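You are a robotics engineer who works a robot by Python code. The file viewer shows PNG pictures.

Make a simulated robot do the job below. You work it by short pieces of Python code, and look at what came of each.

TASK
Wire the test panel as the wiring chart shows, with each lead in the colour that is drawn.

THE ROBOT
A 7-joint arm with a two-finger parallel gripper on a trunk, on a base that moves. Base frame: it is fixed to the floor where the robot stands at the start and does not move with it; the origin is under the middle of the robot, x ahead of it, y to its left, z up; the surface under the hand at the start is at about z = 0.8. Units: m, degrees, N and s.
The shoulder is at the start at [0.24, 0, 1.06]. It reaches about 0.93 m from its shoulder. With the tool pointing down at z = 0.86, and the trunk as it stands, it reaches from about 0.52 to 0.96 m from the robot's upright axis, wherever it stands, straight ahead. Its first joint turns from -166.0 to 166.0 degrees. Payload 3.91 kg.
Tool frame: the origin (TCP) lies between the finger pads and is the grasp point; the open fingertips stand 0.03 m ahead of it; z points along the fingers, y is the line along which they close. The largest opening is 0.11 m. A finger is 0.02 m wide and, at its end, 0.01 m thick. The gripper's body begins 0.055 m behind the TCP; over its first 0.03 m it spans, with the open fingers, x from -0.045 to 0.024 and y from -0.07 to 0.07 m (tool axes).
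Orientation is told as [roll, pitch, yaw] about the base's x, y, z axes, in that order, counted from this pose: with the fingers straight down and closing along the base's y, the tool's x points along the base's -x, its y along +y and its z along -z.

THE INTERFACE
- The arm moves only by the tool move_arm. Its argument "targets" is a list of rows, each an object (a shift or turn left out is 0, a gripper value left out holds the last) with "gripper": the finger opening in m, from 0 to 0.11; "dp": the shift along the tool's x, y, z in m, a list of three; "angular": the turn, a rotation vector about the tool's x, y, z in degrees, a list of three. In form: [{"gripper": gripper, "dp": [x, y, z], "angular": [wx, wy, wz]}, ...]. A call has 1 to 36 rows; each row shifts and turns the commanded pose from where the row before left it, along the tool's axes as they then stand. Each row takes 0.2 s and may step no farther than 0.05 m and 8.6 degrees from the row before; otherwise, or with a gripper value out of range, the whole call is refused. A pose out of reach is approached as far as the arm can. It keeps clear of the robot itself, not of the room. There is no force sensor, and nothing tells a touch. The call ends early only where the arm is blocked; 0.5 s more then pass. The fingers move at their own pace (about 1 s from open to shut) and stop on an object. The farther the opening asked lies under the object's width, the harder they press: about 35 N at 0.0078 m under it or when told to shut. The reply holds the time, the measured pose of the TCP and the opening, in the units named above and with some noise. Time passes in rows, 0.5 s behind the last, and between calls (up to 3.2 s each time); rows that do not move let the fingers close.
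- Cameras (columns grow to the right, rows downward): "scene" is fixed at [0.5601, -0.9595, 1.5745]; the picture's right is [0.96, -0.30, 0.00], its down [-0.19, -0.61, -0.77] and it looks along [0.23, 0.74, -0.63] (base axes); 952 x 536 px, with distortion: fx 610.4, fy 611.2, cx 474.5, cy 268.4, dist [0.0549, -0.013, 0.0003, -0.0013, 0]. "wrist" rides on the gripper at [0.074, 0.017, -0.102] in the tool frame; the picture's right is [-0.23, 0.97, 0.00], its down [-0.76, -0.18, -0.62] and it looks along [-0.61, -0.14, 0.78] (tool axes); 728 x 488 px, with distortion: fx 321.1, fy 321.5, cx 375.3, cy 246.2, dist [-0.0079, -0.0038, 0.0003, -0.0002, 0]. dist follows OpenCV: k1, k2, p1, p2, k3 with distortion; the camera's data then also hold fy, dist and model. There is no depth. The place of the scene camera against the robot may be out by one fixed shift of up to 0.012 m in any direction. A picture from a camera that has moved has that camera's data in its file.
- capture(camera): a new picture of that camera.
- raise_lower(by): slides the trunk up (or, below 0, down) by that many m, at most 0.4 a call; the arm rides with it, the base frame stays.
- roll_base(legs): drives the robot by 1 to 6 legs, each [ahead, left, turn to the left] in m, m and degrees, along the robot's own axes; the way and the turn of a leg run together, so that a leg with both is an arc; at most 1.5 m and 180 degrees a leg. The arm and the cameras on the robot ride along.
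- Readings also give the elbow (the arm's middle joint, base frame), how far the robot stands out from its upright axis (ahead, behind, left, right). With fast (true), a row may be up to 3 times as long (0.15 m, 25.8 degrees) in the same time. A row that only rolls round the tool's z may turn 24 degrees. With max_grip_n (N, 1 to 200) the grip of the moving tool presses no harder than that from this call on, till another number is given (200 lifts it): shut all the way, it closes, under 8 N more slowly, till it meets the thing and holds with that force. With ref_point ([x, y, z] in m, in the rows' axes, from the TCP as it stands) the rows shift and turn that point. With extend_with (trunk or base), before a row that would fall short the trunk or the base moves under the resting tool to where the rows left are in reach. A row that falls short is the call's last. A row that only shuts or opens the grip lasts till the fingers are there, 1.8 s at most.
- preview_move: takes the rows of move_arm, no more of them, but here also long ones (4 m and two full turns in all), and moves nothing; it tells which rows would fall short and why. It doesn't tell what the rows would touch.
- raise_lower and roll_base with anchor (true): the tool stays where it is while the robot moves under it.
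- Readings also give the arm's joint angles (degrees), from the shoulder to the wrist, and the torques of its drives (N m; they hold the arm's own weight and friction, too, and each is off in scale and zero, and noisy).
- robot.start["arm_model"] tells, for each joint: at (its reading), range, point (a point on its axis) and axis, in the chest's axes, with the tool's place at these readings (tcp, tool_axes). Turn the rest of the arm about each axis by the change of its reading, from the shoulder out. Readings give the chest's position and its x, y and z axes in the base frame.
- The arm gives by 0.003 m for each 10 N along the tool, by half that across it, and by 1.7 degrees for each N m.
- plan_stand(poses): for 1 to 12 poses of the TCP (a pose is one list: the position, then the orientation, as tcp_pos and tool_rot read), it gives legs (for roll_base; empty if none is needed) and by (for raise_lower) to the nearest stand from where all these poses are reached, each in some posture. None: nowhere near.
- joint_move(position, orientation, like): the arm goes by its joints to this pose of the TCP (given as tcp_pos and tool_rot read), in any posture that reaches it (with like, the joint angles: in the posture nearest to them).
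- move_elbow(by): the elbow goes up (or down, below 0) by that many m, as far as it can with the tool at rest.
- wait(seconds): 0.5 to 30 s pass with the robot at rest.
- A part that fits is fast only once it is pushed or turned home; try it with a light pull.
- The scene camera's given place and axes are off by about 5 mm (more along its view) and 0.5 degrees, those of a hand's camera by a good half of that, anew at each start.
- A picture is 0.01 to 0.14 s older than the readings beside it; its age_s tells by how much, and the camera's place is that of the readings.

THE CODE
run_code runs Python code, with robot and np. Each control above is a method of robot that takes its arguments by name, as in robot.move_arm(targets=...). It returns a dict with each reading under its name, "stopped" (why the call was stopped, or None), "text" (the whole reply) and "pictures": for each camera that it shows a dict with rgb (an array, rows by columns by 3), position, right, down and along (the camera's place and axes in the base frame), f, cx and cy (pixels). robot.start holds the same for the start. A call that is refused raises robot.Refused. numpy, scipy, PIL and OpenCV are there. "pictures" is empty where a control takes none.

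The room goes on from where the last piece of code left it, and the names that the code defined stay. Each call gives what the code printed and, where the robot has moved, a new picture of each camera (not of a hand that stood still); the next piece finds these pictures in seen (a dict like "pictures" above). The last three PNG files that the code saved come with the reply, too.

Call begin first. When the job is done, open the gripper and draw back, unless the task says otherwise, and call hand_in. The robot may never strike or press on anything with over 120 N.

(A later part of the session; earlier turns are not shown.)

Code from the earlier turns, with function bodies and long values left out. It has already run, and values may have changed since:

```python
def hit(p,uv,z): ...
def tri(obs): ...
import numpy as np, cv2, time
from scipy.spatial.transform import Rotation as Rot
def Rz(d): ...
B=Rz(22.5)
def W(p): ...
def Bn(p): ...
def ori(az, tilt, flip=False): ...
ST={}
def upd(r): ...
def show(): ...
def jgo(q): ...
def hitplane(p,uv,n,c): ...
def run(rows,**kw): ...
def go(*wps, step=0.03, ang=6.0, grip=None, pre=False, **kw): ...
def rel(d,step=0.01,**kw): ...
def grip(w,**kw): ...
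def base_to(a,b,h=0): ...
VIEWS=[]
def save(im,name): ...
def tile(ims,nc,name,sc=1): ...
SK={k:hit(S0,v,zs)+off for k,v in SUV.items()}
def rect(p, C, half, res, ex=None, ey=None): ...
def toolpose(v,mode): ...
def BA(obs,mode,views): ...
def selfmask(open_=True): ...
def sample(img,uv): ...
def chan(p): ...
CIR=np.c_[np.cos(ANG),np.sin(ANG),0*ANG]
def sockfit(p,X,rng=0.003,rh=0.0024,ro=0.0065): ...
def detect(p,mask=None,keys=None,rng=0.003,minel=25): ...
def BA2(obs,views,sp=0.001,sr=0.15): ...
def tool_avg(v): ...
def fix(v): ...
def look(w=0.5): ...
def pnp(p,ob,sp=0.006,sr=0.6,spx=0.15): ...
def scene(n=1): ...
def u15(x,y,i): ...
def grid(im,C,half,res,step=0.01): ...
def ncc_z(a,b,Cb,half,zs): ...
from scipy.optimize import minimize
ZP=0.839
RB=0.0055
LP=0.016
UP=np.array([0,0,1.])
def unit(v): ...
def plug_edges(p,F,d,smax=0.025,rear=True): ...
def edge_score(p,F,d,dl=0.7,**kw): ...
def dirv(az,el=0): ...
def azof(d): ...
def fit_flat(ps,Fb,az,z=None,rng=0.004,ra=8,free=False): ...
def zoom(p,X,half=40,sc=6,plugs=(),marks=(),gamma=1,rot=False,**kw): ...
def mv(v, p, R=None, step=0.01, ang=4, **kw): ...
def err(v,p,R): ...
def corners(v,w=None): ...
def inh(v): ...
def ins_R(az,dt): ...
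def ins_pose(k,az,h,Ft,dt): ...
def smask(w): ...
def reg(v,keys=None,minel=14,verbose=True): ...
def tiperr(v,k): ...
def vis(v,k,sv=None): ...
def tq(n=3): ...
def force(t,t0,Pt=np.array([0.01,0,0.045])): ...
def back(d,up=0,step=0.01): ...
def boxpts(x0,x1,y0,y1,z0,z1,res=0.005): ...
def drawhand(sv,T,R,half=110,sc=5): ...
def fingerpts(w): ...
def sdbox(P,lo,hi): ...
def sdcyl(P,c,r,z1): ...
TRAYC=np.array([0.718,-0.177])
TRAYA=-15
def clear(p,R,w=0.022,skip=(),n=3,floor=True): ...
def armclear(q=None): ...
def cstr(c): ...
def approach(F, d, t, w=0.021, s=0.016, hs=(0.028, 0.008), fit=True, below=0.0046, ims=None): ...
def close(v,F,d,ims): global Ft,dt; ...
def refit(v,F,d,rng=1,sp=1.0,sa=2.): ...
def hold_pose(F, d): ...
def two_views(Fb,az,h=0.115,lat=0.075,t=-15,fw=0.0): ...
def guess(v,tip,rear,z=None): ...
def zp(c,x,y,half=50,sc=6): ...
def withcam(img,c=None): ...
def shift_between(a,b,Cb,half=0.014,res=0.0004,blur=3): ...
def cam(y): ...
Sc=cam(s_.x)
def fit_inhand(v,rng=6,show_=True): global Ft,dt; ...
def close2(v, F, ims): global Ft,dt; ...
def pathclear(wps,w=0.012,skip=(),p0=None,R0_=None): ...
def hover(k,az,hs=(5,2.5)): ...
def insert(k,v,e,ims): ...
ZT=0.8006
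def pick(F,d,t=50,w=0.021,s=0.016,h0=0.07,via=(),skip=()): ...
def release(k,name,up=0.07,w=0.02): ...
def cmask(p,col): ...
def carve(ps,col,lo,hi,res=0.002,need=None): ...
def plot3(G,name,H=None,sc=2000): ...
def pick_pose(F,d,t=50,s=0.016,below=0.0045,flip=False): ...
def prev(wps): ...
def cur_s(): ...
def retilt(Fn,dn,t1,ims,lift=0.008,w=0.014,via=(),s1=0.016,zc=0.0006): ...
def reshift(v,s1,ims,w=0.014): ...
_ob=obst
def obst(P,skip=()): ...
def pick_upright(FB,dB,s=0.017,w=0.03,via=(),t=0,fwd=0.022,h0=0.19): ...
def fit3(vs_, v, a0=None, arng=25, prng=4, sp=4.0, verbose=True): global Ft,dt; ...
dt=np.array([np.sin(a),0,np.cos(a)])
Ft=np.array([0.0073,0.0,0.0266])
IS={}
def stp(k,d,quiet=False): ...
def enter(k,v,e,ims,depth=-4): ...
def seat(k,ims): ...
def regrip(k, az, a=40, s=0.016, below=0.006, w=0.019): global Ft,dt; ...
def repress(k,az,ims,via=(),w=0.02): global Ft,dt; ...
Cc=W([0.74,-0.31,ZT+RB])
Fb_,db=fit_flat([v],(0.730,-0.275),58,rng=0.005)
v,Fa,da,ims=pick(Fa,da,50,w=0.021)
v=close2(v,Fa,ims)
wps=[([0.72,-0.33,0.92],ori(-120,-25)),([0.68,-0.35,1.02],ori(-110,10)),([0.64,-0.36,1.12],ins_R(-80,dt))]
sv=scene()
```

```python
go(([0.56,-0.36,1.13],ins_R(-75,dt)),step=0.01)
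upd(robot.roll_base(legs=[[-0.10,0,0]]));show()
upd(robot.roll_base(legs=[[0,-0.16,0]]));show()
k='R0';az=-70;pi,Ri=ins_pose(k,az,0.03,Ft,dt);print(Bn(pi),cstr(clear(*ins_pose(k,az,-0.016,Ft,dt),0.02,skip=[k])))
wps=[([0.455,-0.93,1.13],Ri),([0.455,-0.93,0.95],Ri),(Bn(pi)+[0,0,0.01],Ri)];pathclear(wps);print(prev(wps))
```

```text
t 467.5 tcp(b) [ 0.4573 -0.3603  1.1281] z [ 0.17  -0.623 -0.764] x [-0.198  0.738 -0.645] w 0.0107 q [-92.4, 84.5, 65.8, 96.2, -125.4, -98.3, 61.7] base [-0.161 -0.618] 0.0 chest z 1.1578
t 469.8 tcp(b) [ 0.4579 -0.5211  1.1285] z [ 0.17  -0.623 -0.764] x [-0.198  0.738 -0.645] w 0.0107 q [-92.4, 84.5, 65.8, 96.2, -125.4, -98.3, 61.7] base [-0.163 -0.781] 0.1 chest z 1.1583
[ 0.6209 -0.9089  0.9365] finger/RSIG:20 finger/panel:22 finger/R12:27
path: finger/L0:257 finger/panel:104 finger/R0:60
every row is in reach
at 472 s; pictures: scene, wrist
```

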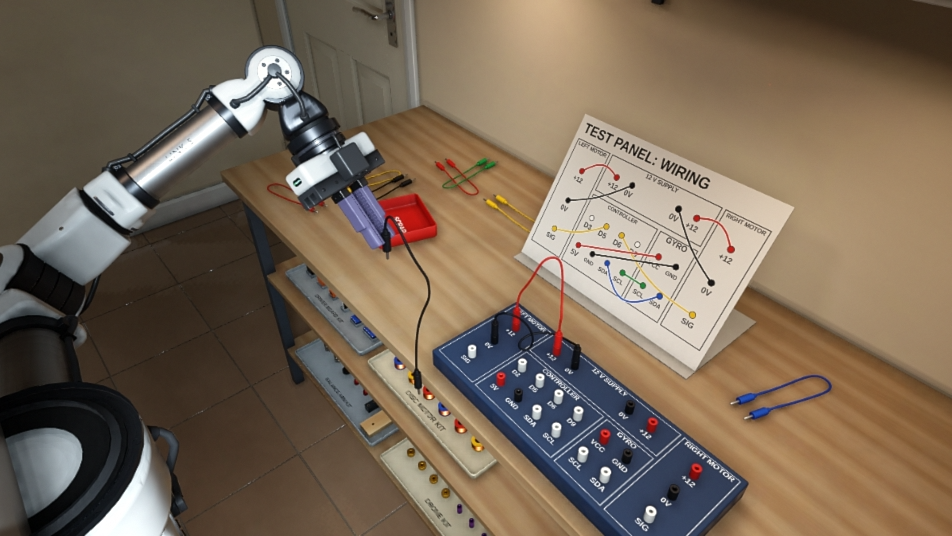

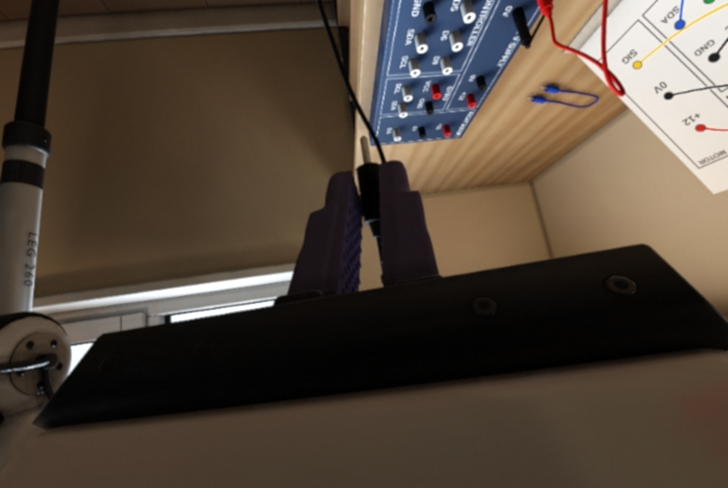

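```python
go(wps[0],step=0.02);upd(robot.wait(seconds=1.5));go(wps[1],step=0.015);show();print(armclear());sv1=scene()
go(wps[2],step=0.01);show();print(armclear())
v,e=hover(k,az);sv=scene(2);tile(vis(v,k,sv),3,'a.png')
```

```text
t 483.6 tcp(b) [ 0.4568 -0.9301  0.9507] z [ 0.222 -0.606 -0.764] x [-0.262  0.717 -0.645] w 0.0107 q [-62.4, 93.9, 98.1, 135.6, -83.8, -41.4, -4.7] base [-0.163 -0.781] 0.1 chest z 1.1429
[(242, 'panel'), (243, 'gSCL')]
t 487.6 tcp(b) [ 0.6199 -0.9103  0.9458] z [ 0.221 -0.608 -0.763] x [-0.262  0.716 -0.647] w 0.0107 q [-51.1, 88.3, 95.2, 103.9, -102.0, -47.5, 23.3] base [-0.163 -0.781] 0.1 chest z 1.1463
[(190, 'SCL'), (191, 'gSCL')]
reg ['R12', 'R0', 'RSIG'] dT [-0.6  0.6  0.2] rms 0.26
tip-socket mm [-0.01 -0.15 12.31] lean [-0.02 -0.09] tq [0.04, 15.09, -9.02, 0.98, -0.14, 0.71, -0.11]
tip-socket mm [-0.41 -1.34  5.15] lean [-0.01 -0.08] tq [0.0, 15.13, -9.09, 0.98, -0.2, 0.7, -0.1]
tip-socket mm [0.89 0.27 3.07] lean [-0.04 -0.14] tq [-0.04, 15.38, -9.07, 1.01, -0.18, 0.71, -0.08]
at 492 s; pictures: scene, wrist, a.png
```

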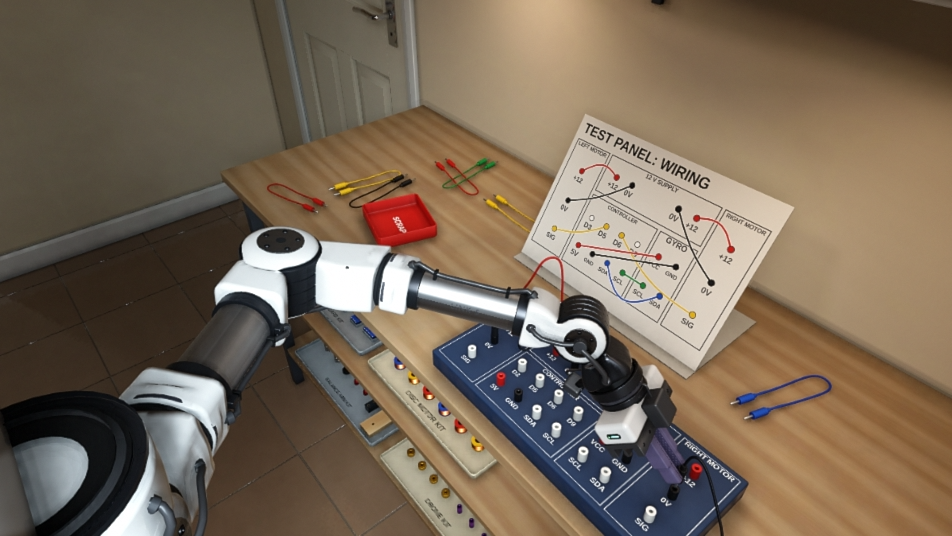

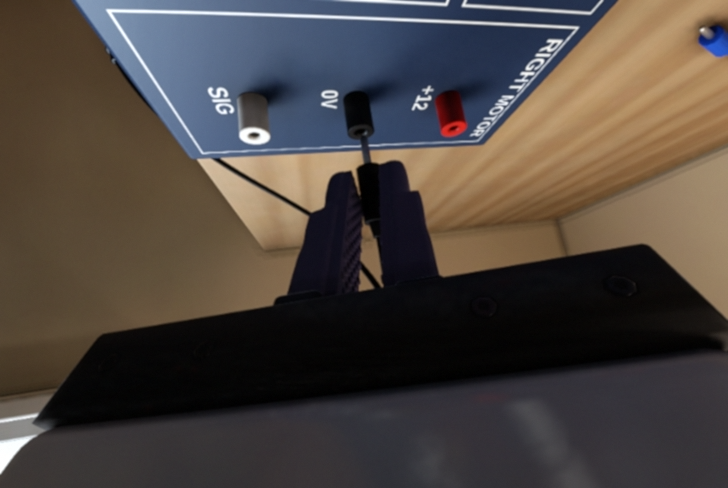

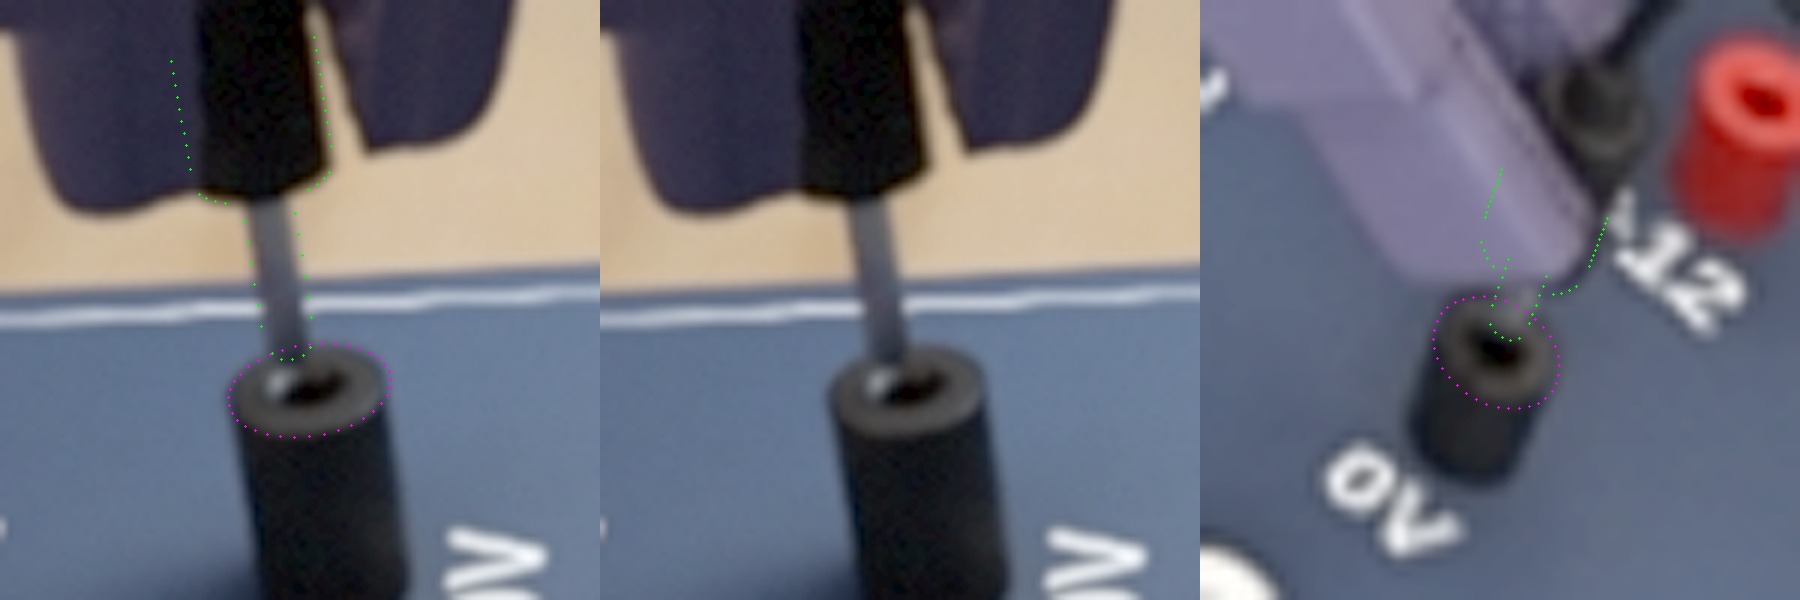

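```python
def plug_in(k,v,e,name,ims,w=0.02):
    ok=enter(k,v,e,ims) and seat(k,ims)
    print('seated',ok)
    if ok: release(k,name,w=w)
    return ok
ims=[];ok=plug_in(k,v,e,'black2',ims)
if ok:
    wps=[([0.46,-0.90,0.99],ori(-30,40)),([0.40,-0.95,0.84],ori(-15,45))];pathclear(wps,0.11);print(prev(wps))
    go(*wps,grip=0.11,step=0.02);v=look(1);show()
tile(ims,2,'a.png',0.6)
```

```text
e [ 0.7  0.2 -0.5] F [ 0.2  0.1 -0.2]
  e [ 0.2 -0.  -3.4] F [ 1.9 -2.1  2.3]
  e [ 0.2 -0.2 -5.2] F [ 0.6 -0.9  4.1]
  e [ 0.3 -0.  -9.1] F [ 0.4 -0.5  4.4]
  e [  0.2  -0.3 -10.4] F [-0.2 -0.1  8.4]
  e [  0.2  -0.3 -11.6] F [-0.4 -0.2 11.7]
  e [  0.2  -0.  -15.5] F [-0.5 -0.3 11.8]
  e [  0.2  -0.7 -15.8] F [-0.7 -0.3 16.3]
pull test: moved 0.4 mm at -2.9 N
  e [  0.2   0.  -15.5] F [-1.3  0.1  9.9]
seated True
path: finger/R0:89 finger/table:72
would fall short: row 2 (row 2: joint 4 at its end (1 is at the shoulder); short by 0.159 m and 15.0 degrees; another posture of the arm reaches the last pose; with extend_with the robot looks for a place from which the rows are in reach)
t 520.9 tcp(b) [ 0.4605 -0.9023  0.9884] z [ 0.557 -0.323 -0.765] x [-0.665  0.378 -0.644] w 0.1098 q [-60.9, 97.6, 92.5, 146.7, -55.4, -62.3, -67.4] base [-0.163 -0.781] 0.1 chest z 1.1443
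at 521 s; pictures: scene, wrist, a.png
```

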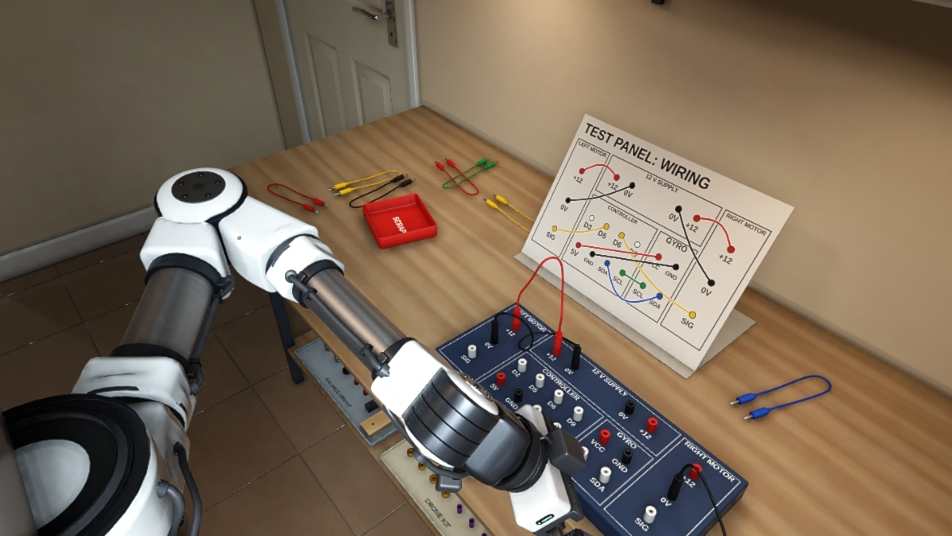

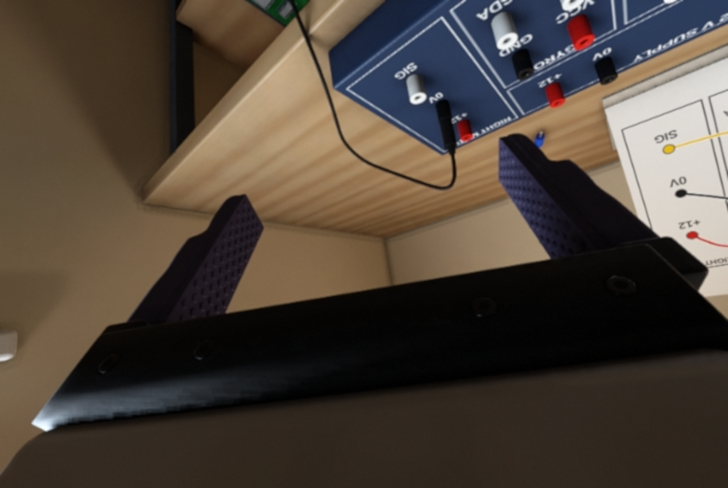

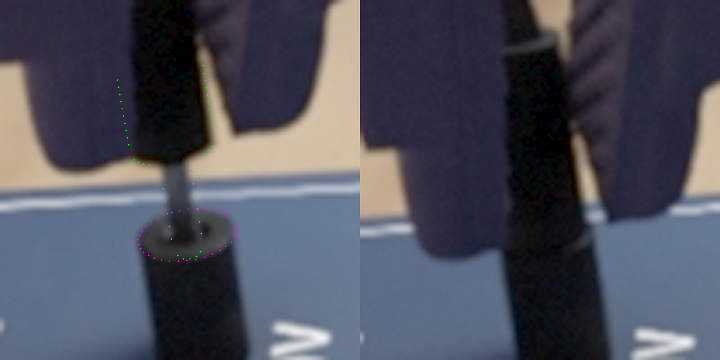

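```python
print(VIEWS[-1]['r']['text'][:200])
_run=run
def run(rows,**kw):
    r=None
    for i in range(0,len(rows),36):
        r=upd(robot.move_arm(targets=rows[i:i+36],**kw))
        if r.get('stopped') or 'short' in r['text']:
            print('!!',[l for l in r['text'].split('\n') if 'short' in l or 'stop' in l]);raise Exception('move did not finish')
    return r
def seat(k,ims):
    v,e,f=IS['v'],IS['e'],IS['f'];ok=False
    for i in range(12):
        v,e,f=stp(k,[f[0]*0.0002,f[1]*0.0002,-0.0035 if f[2]<12 else -0.0025],True)
        if f[2]>14.5 and e[2]<-14.2: ok=True;break
        if np.linalg.norm(f)>24: break
    print('  pushed: e',e.round(1),'F',f.round(1))
    if not ok: print('NOT SEATED');ims.append(vis(v,k)[0]);rel([0,0,f[2]*0.0004]);return False
    e0=e
    v,e,f=stp(k,[f[0]*0.0002,f[1]*0.0002,f[2]*0.00042],True)
    for i in range(3):
        if f[2]<-1.2: break
        v,e,f=stp(k,[f[0]*0.0002,f[1]*0.0002,(f[2]+2.5)*0.0004],True)
    print('  pull test: moved %.1f mm at %.1f N'%(e[2]-e0[2],f[2]))
    for i in range(3):
        v,e,f=stp(k,[f[0]*0.0002,f[1]*0.0002,(f[2]-15.5)*0.00042],True)
        if f[2]>13: break
    print('  pressed: e',e.round(1),'F',f.round(1));ims.append(vis(v,k)[1]);rel([0,0,(f[2]-4)*0.0004])
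    return abs(e[2]-e0[2])<1.0
upd(robot.roll_base(legs=[[-0.17,0,0]]));show()
wps=[([0.42,-0.95,0.88],ori(-30,40)),([0.42,-0.95,0.76],ori(-30,45))];pathclear(wps,0.11);print(prev(wps))
```

```text
clock: 520.9
tcp_pos: [0.7707, -0.6574, 0.9884]
tool_rot: [-0.3, -40.1, -7.1]
width: 0.1098
joint angles: [-60.9, 97.6, 92.5, 146.7, -55.4, -62.3, -67.4]
joint torques: [0.12, 10.36, -6.37, -0.49, 0.6
t 522.7 tcp(b) [ 0.2921 -0.9019  0.9885] z [ 0.557 -0.323 -0.765] x [-0.665  0.378 -0.644] w 0.1098 q [-60.9, 97.6, 92.5, 146.7, -55.4, -62.3, -67.4] base [-0.331 -0.778] 0.2 chest z 1.1457
path: finger/panel:67 finger/table:34
every row is in reach
at 523 s; pictures: scene, wrist
```

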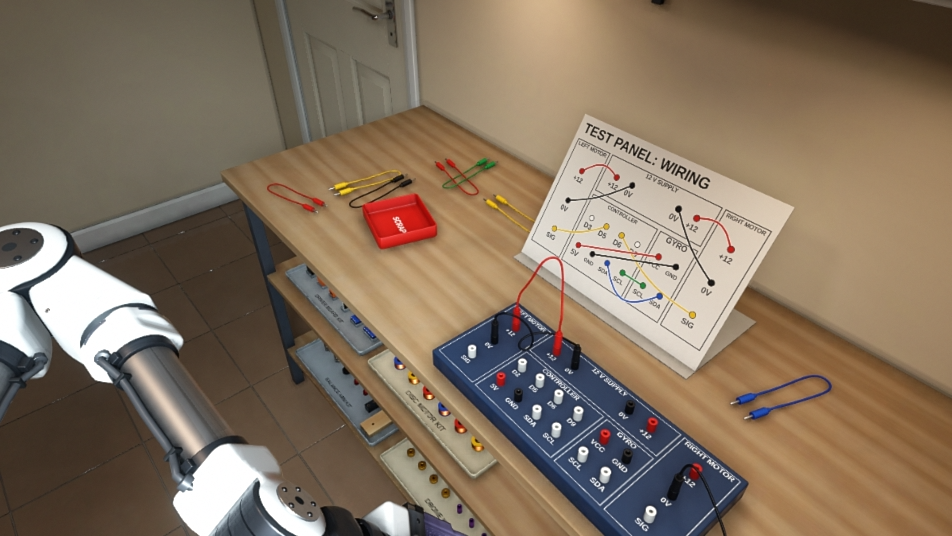

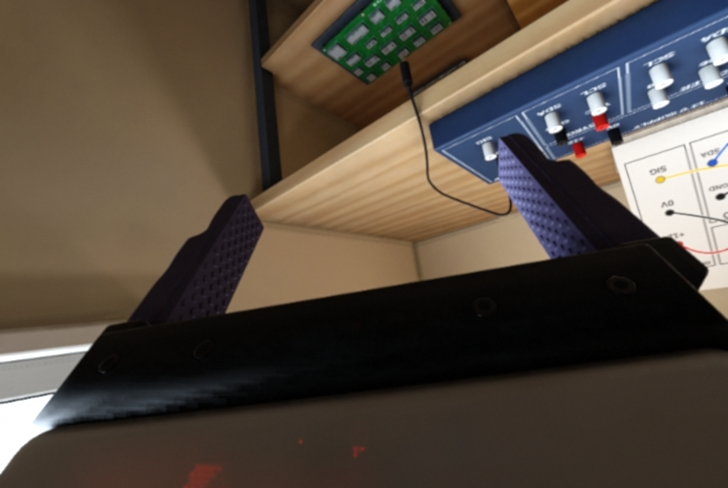

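```python
v=look();Bg=Bn(hitplane(v,(405,62),B[:,0],0.507));print(Bg)
def hang_views(Bg,azs=(-35,35),dist=0.075,dz=0.03,t=45):
    vs=[]
    for az in azs:
        d=Bn(dirv(az));p=np.array(Bg)-dist*d+[0,0,dz];p[0]=min(p[0],0.44)
        wps=[(p,ori(az,t))]
        if pathclear(wps,0.11)<8: raise Exception('path')
        go(*wps,grip=0.11,step=0.02,ang=7);vs.append(look(1))
    show();return vs
go(([0.40,-0.93,0.86],ori(-30,42)),step=0.02)
vs=hang_views(Bg,dist=0.09)
tile([u['rgb'][:330] for u in vs],2,'a.png')
```

```text
[ 0.507  -0.9802  0.7314]
path: finger/table:17
path: finger/table:17
t 531.6 tcp(b) [ 0.4325 -1.0311  0.7606] z [ 0.586  0.402 -0.703] x [-0.577 -0.402 -0.711] w 0.1098 q [-8.3, 51.4, 85.9, 85.2, -7.6, -104.0, -104.4] base [-0.331 -0.778] 0.2 chest z 1.1488
at 532 s; pictures: scene, wrist, a.png
```

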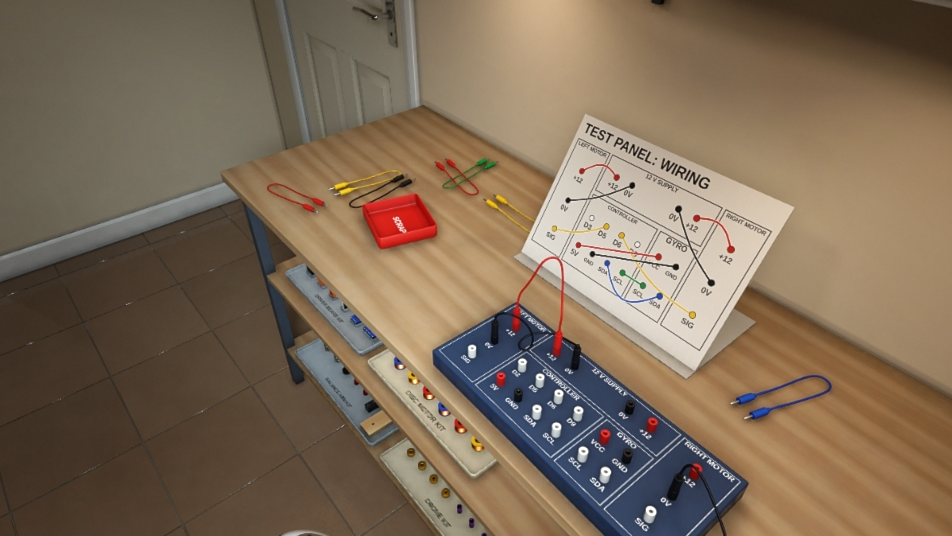

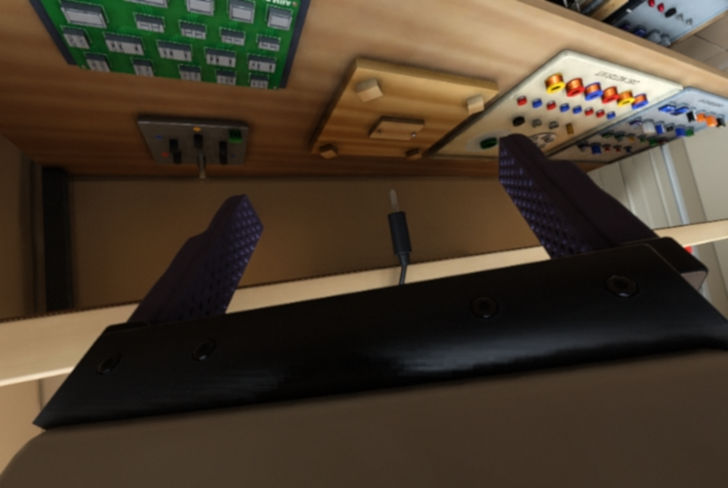

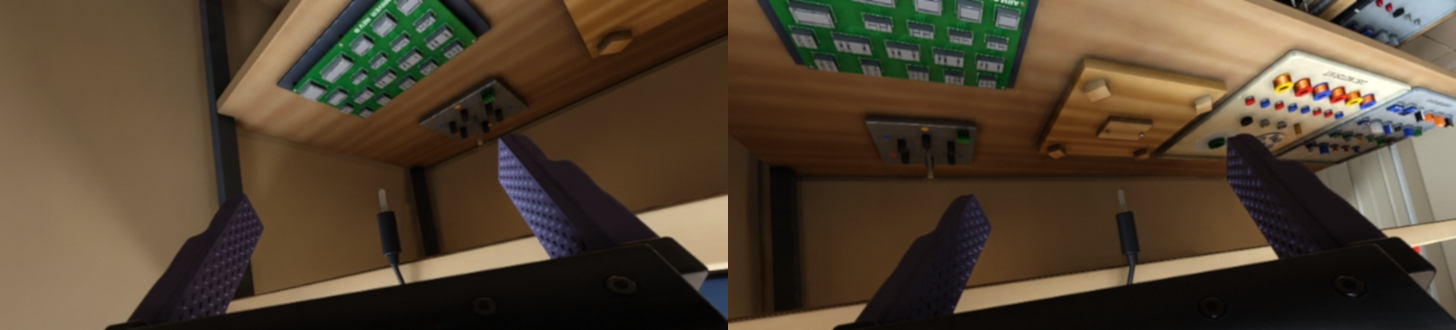

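```python
def obst(P,skip=()):
    D=_ob(P,skip);D['panel']=sdbox(P,(0.5383,-0.982,0.7),(0.7267,-0.5228,ZP)) if False else sdbox(P,(0.5383,-0.982,0.78),(0.7267,-0.5228,ZP))
    D['table']=sdbox(P,(0.511,-1.5,0.768),(1.13,0.31,ZT));D['lowshelf']=sdbox(P,(0.515,-1.5,0),(1.13,0.31,0.60))
    D['tray']=sdbox((P-np.r_[TRAYC,0])@Rz(TRAYA),(-0.07,-0.07,0.78),(0.07,0.07,0.838))
    for k in SK:
        if k in D: D[k]=np.maximum(D[k],0.80-P[:,2])
    D['chart']=np.maximum(D['chart'],0.78-P[:,2])
    return D
def fit_hang(vs,Fb,rng=0.008,d0=(0,0)):
    def un(x): return W(np.array(Fb)+np.array(x[:3])*1e-3),W(unit(np.array([np.tan(np.radians(x[3])),np.tan(np.radians(x[4])),-1])))
    def f(x,dl=0.7): return -sum(edge_score(p,*un(x),dl=dl) for p in vs)/len(vs)
    g=np.arange(-rng*1e3,rng*1e3+.1,2.);c=sorted([(f((a,b,z,*d0),2.2),(a,b,z,*d0)) for a in g for b in g for z in (-3,0,3)]);best=None
    for _,x0 in c[:3]:
        for dl in (1.5,0.7):
            s=minimize(f,x0,args=(dl,),method='Nelder-Mead',options=dict(initial_simplex=np.r_[[x0],x0+np.diag([1,1,1.5,3,3])*dl],xatol=.03,fatol=2e-3));x0=s.x
        if best is None or s.fun<best.fun: best=s
    F,d=un(best.x);print('hanging',Bn(F),'lean',best.x[3:].round(1),'score %.1f'%-best.fun);return F,d
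X,e_=tri([(vs[0],(385,211)),(vs[1],(396,212))]);print(Bn(X),e_)
FB,dB=fit_hang(vs,Bn(X),0.002)
tile([zoom(u,FB-0.005*dB,50,6,[(FB,dB)],gamma=0.55,rot=True) for u in vs],2,'a.png')
def hang_pose(F,d,az,a=40,s=0.016,below=0.007):
    ar=np.radians(a);dt_=np.array([np.sin(ar),0,np.cos(ar)]);Ft_=np.array([-0.01,0,0.03])+s*dt_+below*np.array([np.cos(ar),0,-np.sin(ar)])
    R=ori(az,a);R=Rot.align_vectors([d],[R@dt_])[0].as_matrix()@R
    return F-R@Ft_,R
for az in (-20,0,20): print(az,cstr(clear(*hang_pose(FB,dB,az),0.03)))
```

```text
[ 0.4992 -0.9782  0.7397] [array([0.1, 0.3]), array([-0. , -0.3])]
hanging [ 0.4993 -0.9785  0.7407] lean [-0.3  0.1] score 8.4
-20 finger/table:4 finger/panel:33 rail/table:38
0 finger/table:11 finger/panel:40 rail/table:57
20 finger/table:4 finger/panel:37 rail/table:38
at 532 s; pictures: a.png
```

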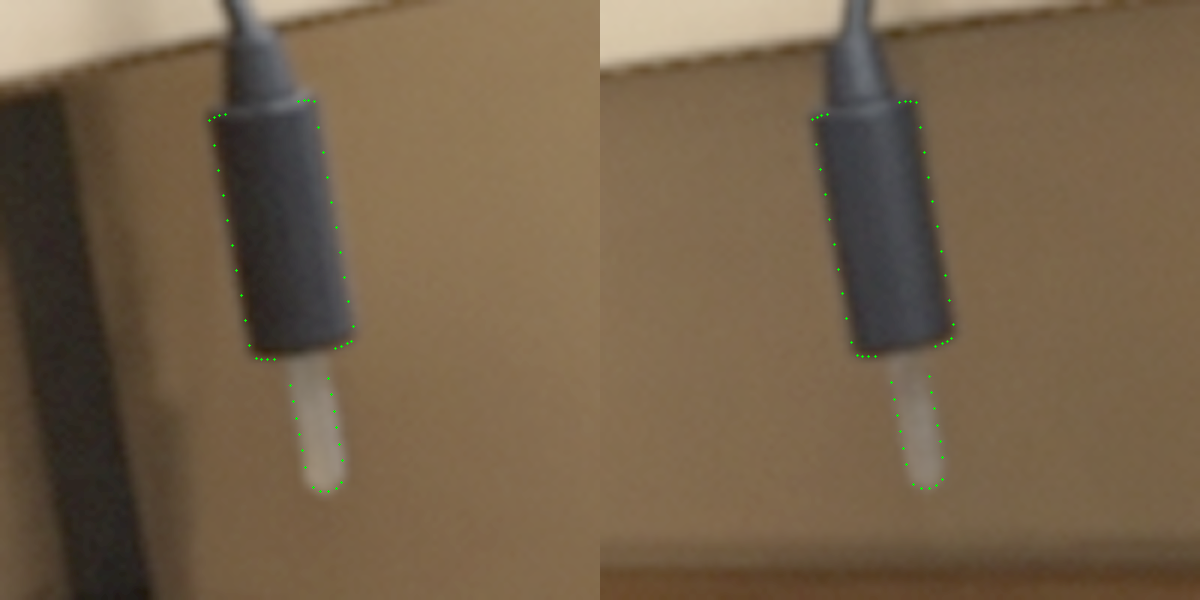

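```python
def refit_hang(v,F,d):
    n=unit(np.cross(d,v['TR'][:,2]))
    def un(x): return F+n*x[0]*1e-3+d*x[1]*1e-3
    f=lambda x,dl=0.7:-edge_score(v,un(x),d,dl=dl)+0.05*(x[0]**2+x[1]**2)
    g=np.arange(-3,3.1,.5);x0=min([(a,b) for a in g for b in g],key=lambda x:f(x,1.2))
    s=minimize(f,x0,method='Nelder-Mead',options=dict(initial_simplex=np.r_[[x0],x0+np.diag([.4,.4])],xatol=.02,fatol=1e-3));print('  refit',s.x.round(1),'score %.1f'%-s.fun);return un(s.x)
def grab_hang(F,d,az=0,a=40,w=0.026):
    global Ft,dt
    pp,Rp=hang_pose(F,d,az,a);fw=dirv(az);print('grasp',cstr(clear(pp,Rp,w)))
    wps=[(Bn(pp-0.045*fw),Rp)]
    if pathclear(wps,w)<5: raise Exception('path')
    go(*wps,grip=w,step=0.02);v=look();mv(v,pp-0.015*fw,Rp,step=0.008);v=look();F=refit_hang(v,F,d);pp,Rp=hang_pose(F,d,az,a)
    mv(v,pp,Rp,step=0.005);v=look();err(v,pp,Rp)
    if np.linalg.norm(v['T']-pp)>0.0013: mv(v,pp,Rp);v=look();err(v,pp,Rp)
    F=refit_hang(v,F,d);ims=[zoom(v,F,60,5,[(F,d)],gamma=0.55,rot=True)]
    Ft=v['TR'].T@(F-v['T']);dt=v['TR'].T@d;dt[1]=0;dt=unit(dt);Ft[1]=0.0001
    grip(0.0,max_grip_n=6);grip(0.0,max_grip_n=200);v=look();print('width',v['r']['width'])
    fit_inhand(v,3);ims.append(zoom(v,F,60,5,[inh(v)],gamma=0.55,rot=True));return v,ims
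v,ims=grab_hang(FB,dB);tile(ims,2,'a.png');show()
```

```text
grasp finger/table:11 finger/panel:40 rail/table:57
path: finger/table:47
  refit [-0.7 -0.3] score 9.3
err mm [-1.   0.6  0.5] deg [-0.11  0.27  0.14] w 0.0253 tq [-0.21, 13.95, -7.38, 4.61, 0.73, 0.2, -0.06]
  refit [-0.3 -0.3] score 9.4
width 0.0104
  inhand fit [1.33 0.01 0.31] score 7.7 Ft [0.0057 0.0001 0.0397] a 39.7 s 17.4 below 5.9
t 540.8 tcp(b) [ 0.4783 -0.9789  0.774 ] z [ 0.641  0.003 -0.767] x [-0.767 -0.001 -0.641] w 0.0104 q [-30.6, 58.0, 95.8, 97.4, -19.5, -75.8, -74.1] base [-0.331 -0.778] 0.2 chest z 1.1506
at 541 s; pictures: scene, wrist, a.png
```

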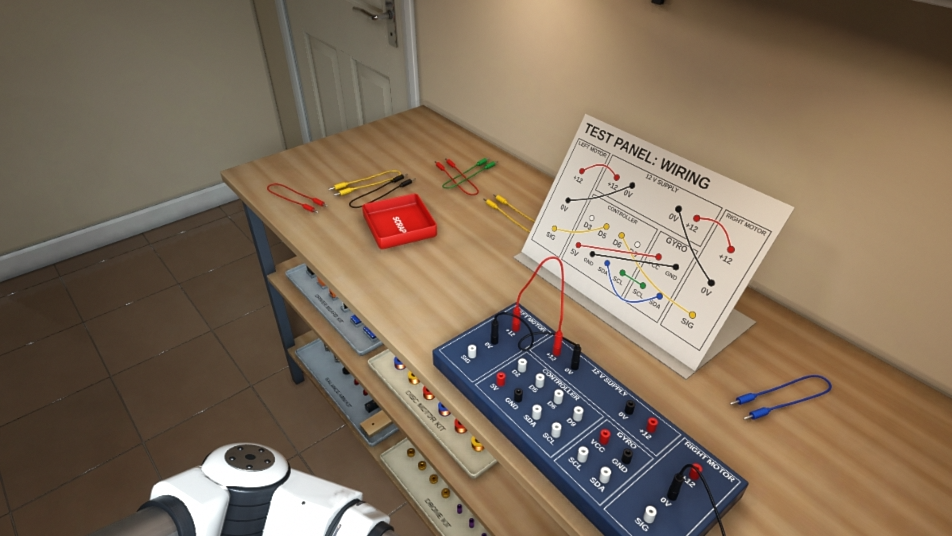

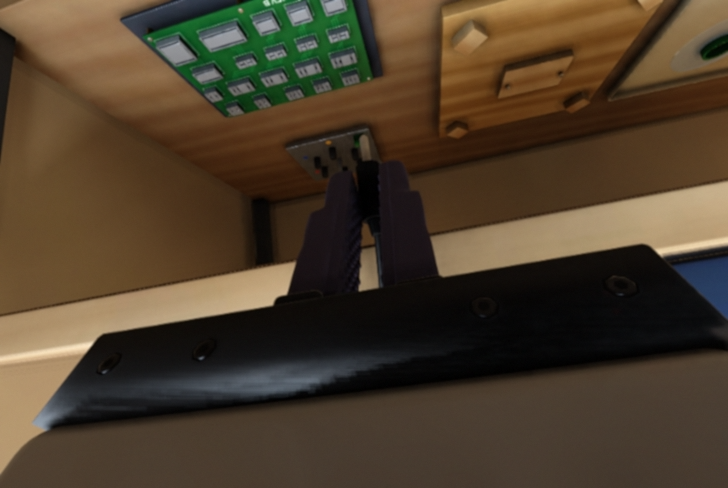

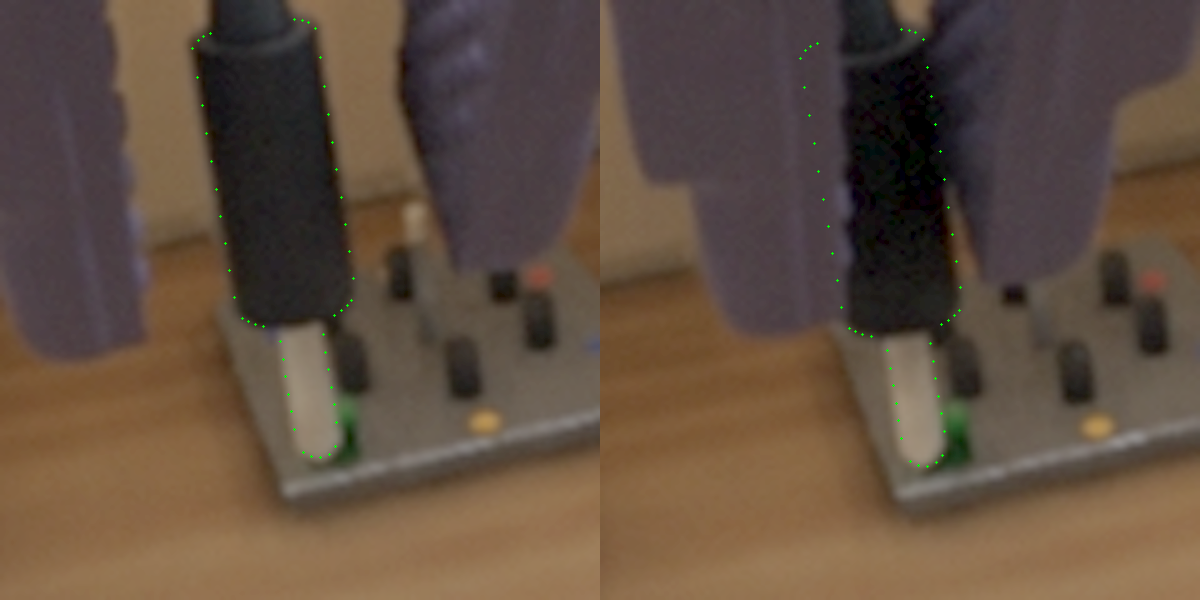

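```python
def cablelen(wps,kA):
    return max(np.linalg.norm(W(p)+R@(Ft-0.033*dt)-SK[kA]-0.033*UP) for p,R in wps)
k='S0R';az=-5;pi,Ri=ins_pose(k,az,0.03,Ft,dt);R=ST['R'];p=Bn(ST['p'])
wps=[(p+[-0.012,0,0.015],R),(p+[-0.015,0,0.12],R),([0.52,-0.95,0.98],R),([0.62,-0.85,0.99],Ri),(Bn(pi),Ri)]
print(cstr(clear(*ins_pose(k,az,-0.016,Ft,dt),0.02,skip=[k])),cablelen(wps,'R0'));print(prev(wps))
if pathclear(wps)>5:
    go(*wps,step=0.015);show();v,e=hover(k,az);ims=[vis(v,k)[0]]
    tile(ims,1,'a.png')
```

```text
finger/S12R:17 finger/panel:22 finger/VCC:40 0.18100452374258086
every row is in reach
path: finger/table:12 finger/table:18 finger/panel:65 finger/R0:78 finger/S0R:51
t 548.1 tcp(b) [ 0.6707 -0.8032  0.9359] z [ 0.635 -0.058 -0.77 ] x [-0.768  0.062 -0.637] w 0.0104 q [-31.7, 72.9, 73.5, 68.9, -48.6, -63.6, -31.4] base [-0.331 -0.778] 0.2 chest z 1.1511
reg ['S0R', 'S12R', 'gGND', 'R12'] dT [-1.2 -1.2 -0.3] rms 0.09
tip-socket mm [-0.72 -0.5  12.37] lean [0.18 0.19] tq [-0.3, 20.36, -7.42, 3.45, 0.43, 0.64, -0.07]
tip-socket mm [0.4  0.26 4.75] lean [0.14 0.18] tq [-0.16, 20.28, -7.39, 3.66, 0.41, 0.64, -0.04]
tip-socket mm [0.39 0.34 2.35] lean [0.12 0.15] tq [-0.26, 19.89, -7.21, 3.68, 0.45, 0.66, -0.06]
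at 552 s; pictures: scene, wrist, a.png
```

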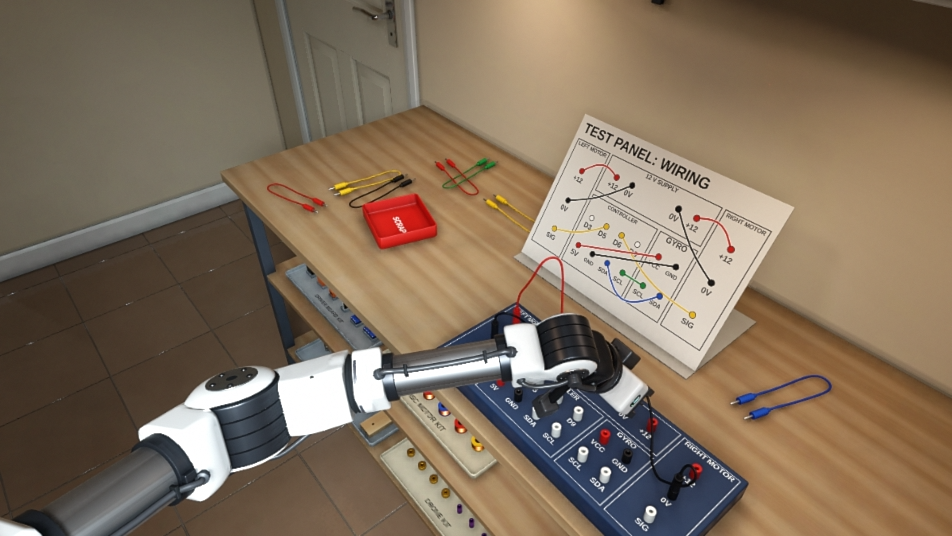

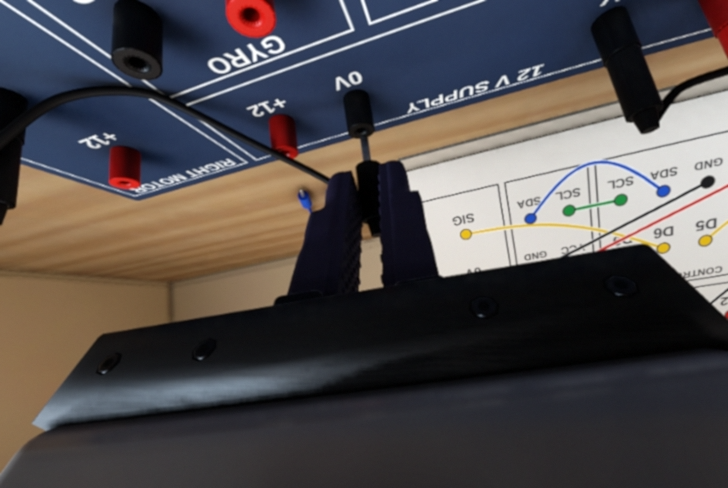

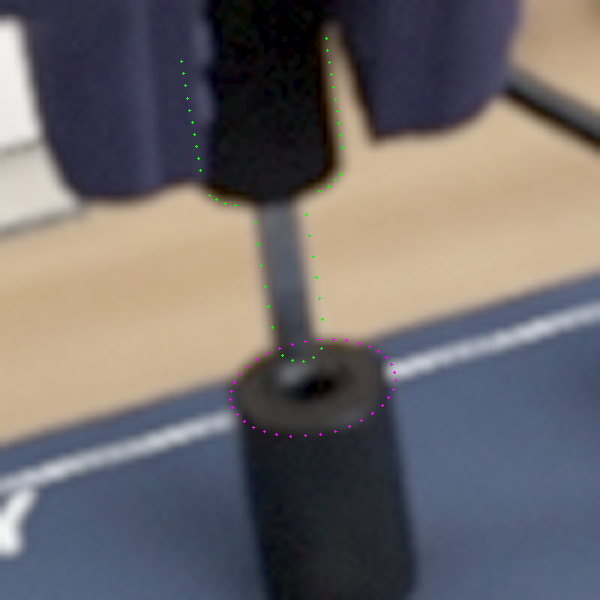

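```python
Ft[1]+=0.0003;v=reg(look(),verbose=False);e=tiperr(v,k)
ims=[];ok=plug_in(k,v,e,'black2',ims)
if ok:
    go(([0.50,-0.80,1.08],ori(0,10)),([0.36,-0.78,1.08],ori(0,0)),grip=0.11);sv=scene(2);ims.append(zoom(sv,W([0.65,-0.86,0.87]),100,3,gamma=0.8))
    base_to(-0.12,-0.15);show()
tile(ims,3,'a.png')
```

```text
tip-socket mm [0.46 0.54 2.32] lean [0.14 0.14] tq [-0.2, 20.19, -7.27, 3.86, 0.43, 0.66, -0.05]
  e [ 0.2 -0.5  0.1] F [ 0.2  0.  -0.1]
  e [ 0.2 -0.5 -4. ] F [-0.1  0.4  1.5]
  pushed: e [  0.1   0.1 -15.7] F [-2.  -0.5 17.9]
  pull test: moved -0.1 mm at -2.6 N
  pressed: e [  0.2   0.1 -15.7] F [-1.5  0.2 13.7]
seated True
t 590.5 tcp(b) [ 0.5647 -0.1403  1.0812] z [ 0.    -0.002 -1.   ] x [-1.    -0.009  0.   ] w 0.1099 q [-56.4, 100.9, 76.7, 110.0, -105.0, -98.4, -55.8] base [-0.127 -0.146] 0.9 chest z 1.1472
at 590 s; pictures: scene, wrist, a.png
```

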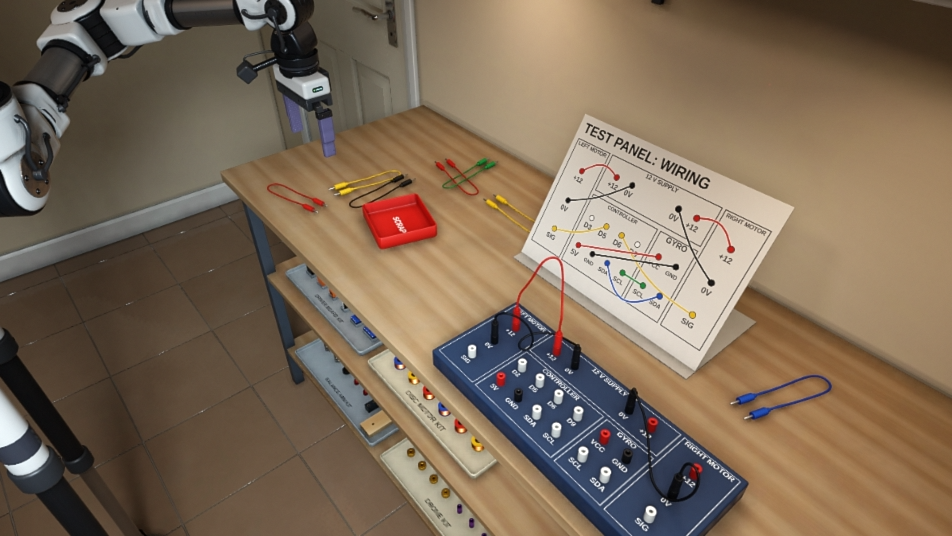

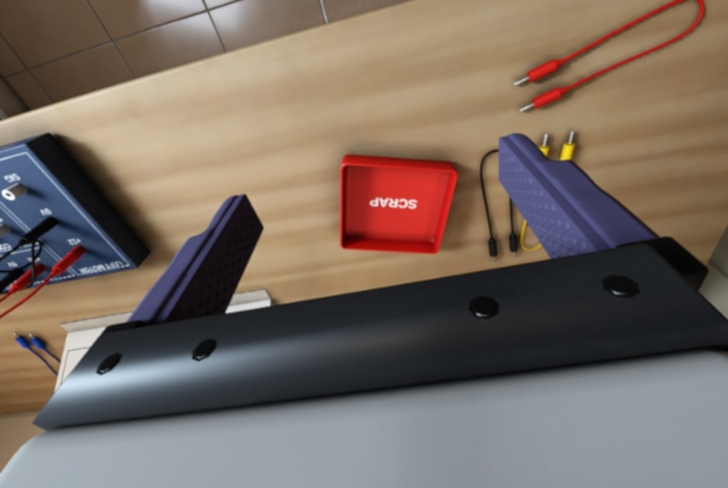

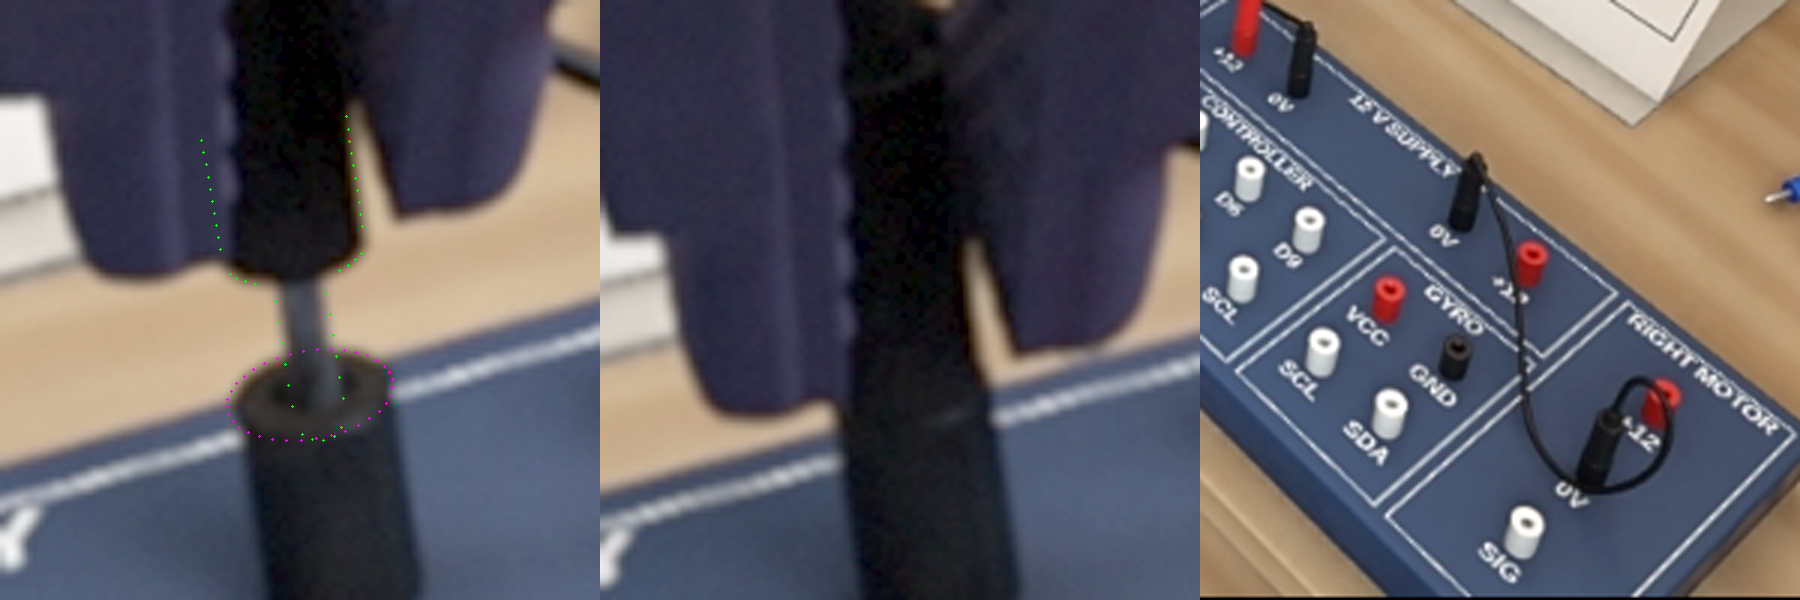

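```python
print('left wall',Bn(hit(Sc,(150,222),0.0)),Bn(hit(Sc,(20,268),0.0)))
go(([0.60,0.03,0.96],ori(60,0)),([0.60,0.045,0.94],ori(108,-15)),ang=8);v=look();show();print(Bn(ST['r']['elbow']))
Cc=W([0.61,0.03,ZT+RB]);save(grid(rect(v,Cc,0.1,0.0003),Cc,0.1,0.0003,0.02),'a.png')
```

```text
left wall [0.465  1.5391 0.    ] [-0.0254  1.532   0.    ]
t 595.0 tcp(b) [0.599  0.045  0.9391] z [ 0.081 -0.244 -0.966] x [ 0.299 -0.919  0.257] w 0.1099 q [-75.4, 86.5, 89.1, 98.0, -98.1, -81.8, -129.1] base [-0.127 -0.145] 0.9 chest z 1.1524
[0.2299 0.2004 1.1299]
at 595 s; pictures: scene, wrist, a.png
```

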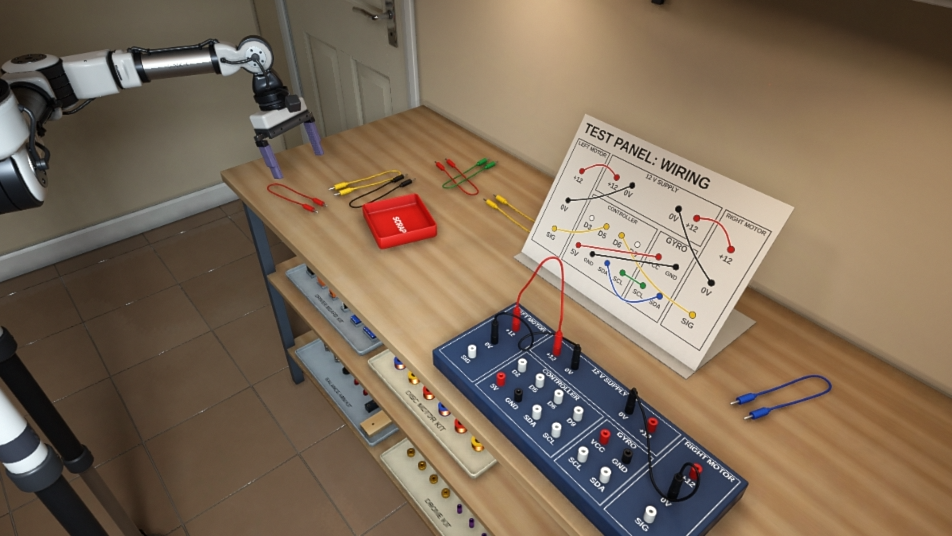

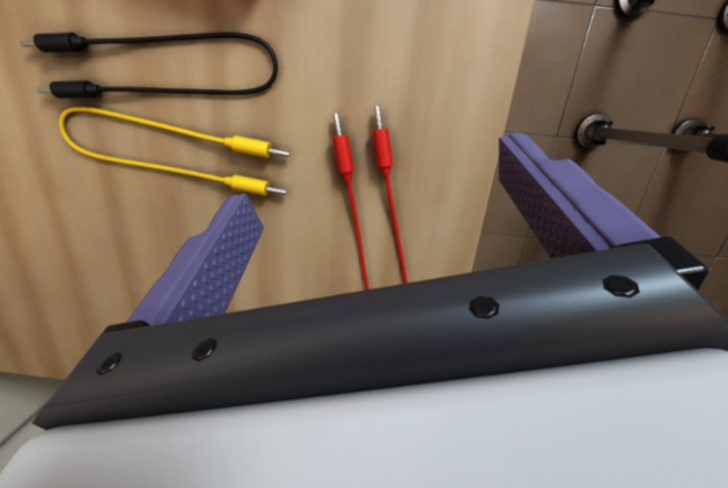

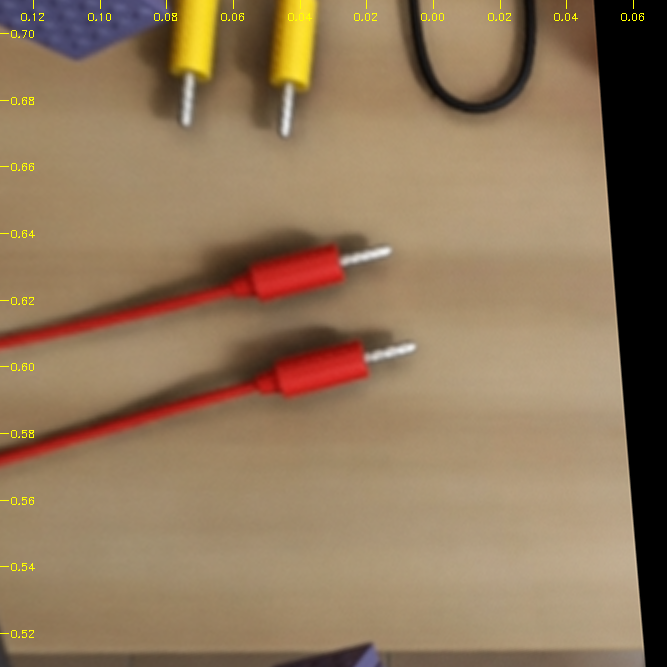

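```python
Fa,da=fit_flat([v],(0.602,0.021),-78,rng=0.002)
v,Fa,da,ims=pick(Fa,da,50,w=0.021)
v=close2(v,Fa,ims);Ft[1]=0.0001
rel([0,0,0.02])
wps=[([0.59,0.07,0.92],ori(102,-25)),([0.58,0.05,1.02],ori(70,5)),([0.56,0.03,1.12],ins_R(0,dt)),([0.46,0.0,1.13],ins_R(-60,dt))];pathclear(wps);print(prev(wps))
go(*wps,step=0.015,ang=4);show();v=look(1.5);ims.append(zoom(v,inh(v)[0],60,5,[inh(v)],gamma=0.6));tile(ims,3,'a.png')
```

```text
plug front [0.6023 0.0213 0.8061] az -76.0 el 0.0 score 8.4
at grasp: finger/table:1 box/table:34 rail/table:45 wrist/table:70
path: finger/table:71
t 596.7 tcp(b) [0.5928 0.0543 0.9003] z [ 0.186 -0.745 -0.64 ] x [ 0.159 -0.62   0.768] w 0.0206 q [-81.4, 66.8, 83.0, 85.5, -114.8, -81.4, -103.6] base [-0.127 -0.145] 0.9 chest z 1.1553
arm [(171, 'table'), (318, 'tray')]
err mm [-0.2  0.7  0.4] deg [ 0.19 -0.1  -0.17] w 0.0206 tq [-0.18, 16.04, -7.62, 3.95, -0.84, 0.11, -0.12]
  refit [-0.2 -0.4  1. ] score 8.2
err mm [ 0.1 -0.7 -0.2] deg [ 0.2  -0.01 -0.27] w 0.0206 tq [-0.24, 15.99, -7.54, 4.05, -0.85, 0.1, -0.09]
  refit [-0.8  0.   0.2] score 7.8
err mm [ 0.5  0.2 -1.5] deg [-0.27  0.08 -0.03] w 0.0206 tq [-0.2, 15.55, -7.4, 4.35, -0.9, 0.14, -0.09]
err mm [0.3 0.8 0.6] deg [-0.29  0.09 -0.06] w 0.0206 tq [-0.2, 15.27, -7.52, 4.01, -0.87, 0.14, -0.09]
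  refit [ 0.9  0.  -0.1] score 7.1
width 0.0104
  inhand fit [ 0.51 -0.43  0.09] score 7.2 Ft [0.0042 0.0003 0.0408] a 39.8 s 17.4 below 4.0
path: finger/table:37 finger/table:104 finger/table:200 finger/table:292
every row is in reach
t 616.5 tcp(b) [0.4606 0.0003 1.1301] z [ 0.322 -0.555 -0.767] x [-0.387  0.662 -0.641] w 0.0106 q [-97.1, 80.8, 61.3, 123.1, -119.7, -84.8, 29.9] base [-0.127 -0.145] 0.9 chest z 1.149
at 618 s; pictures: scene, wrist, a.png
```

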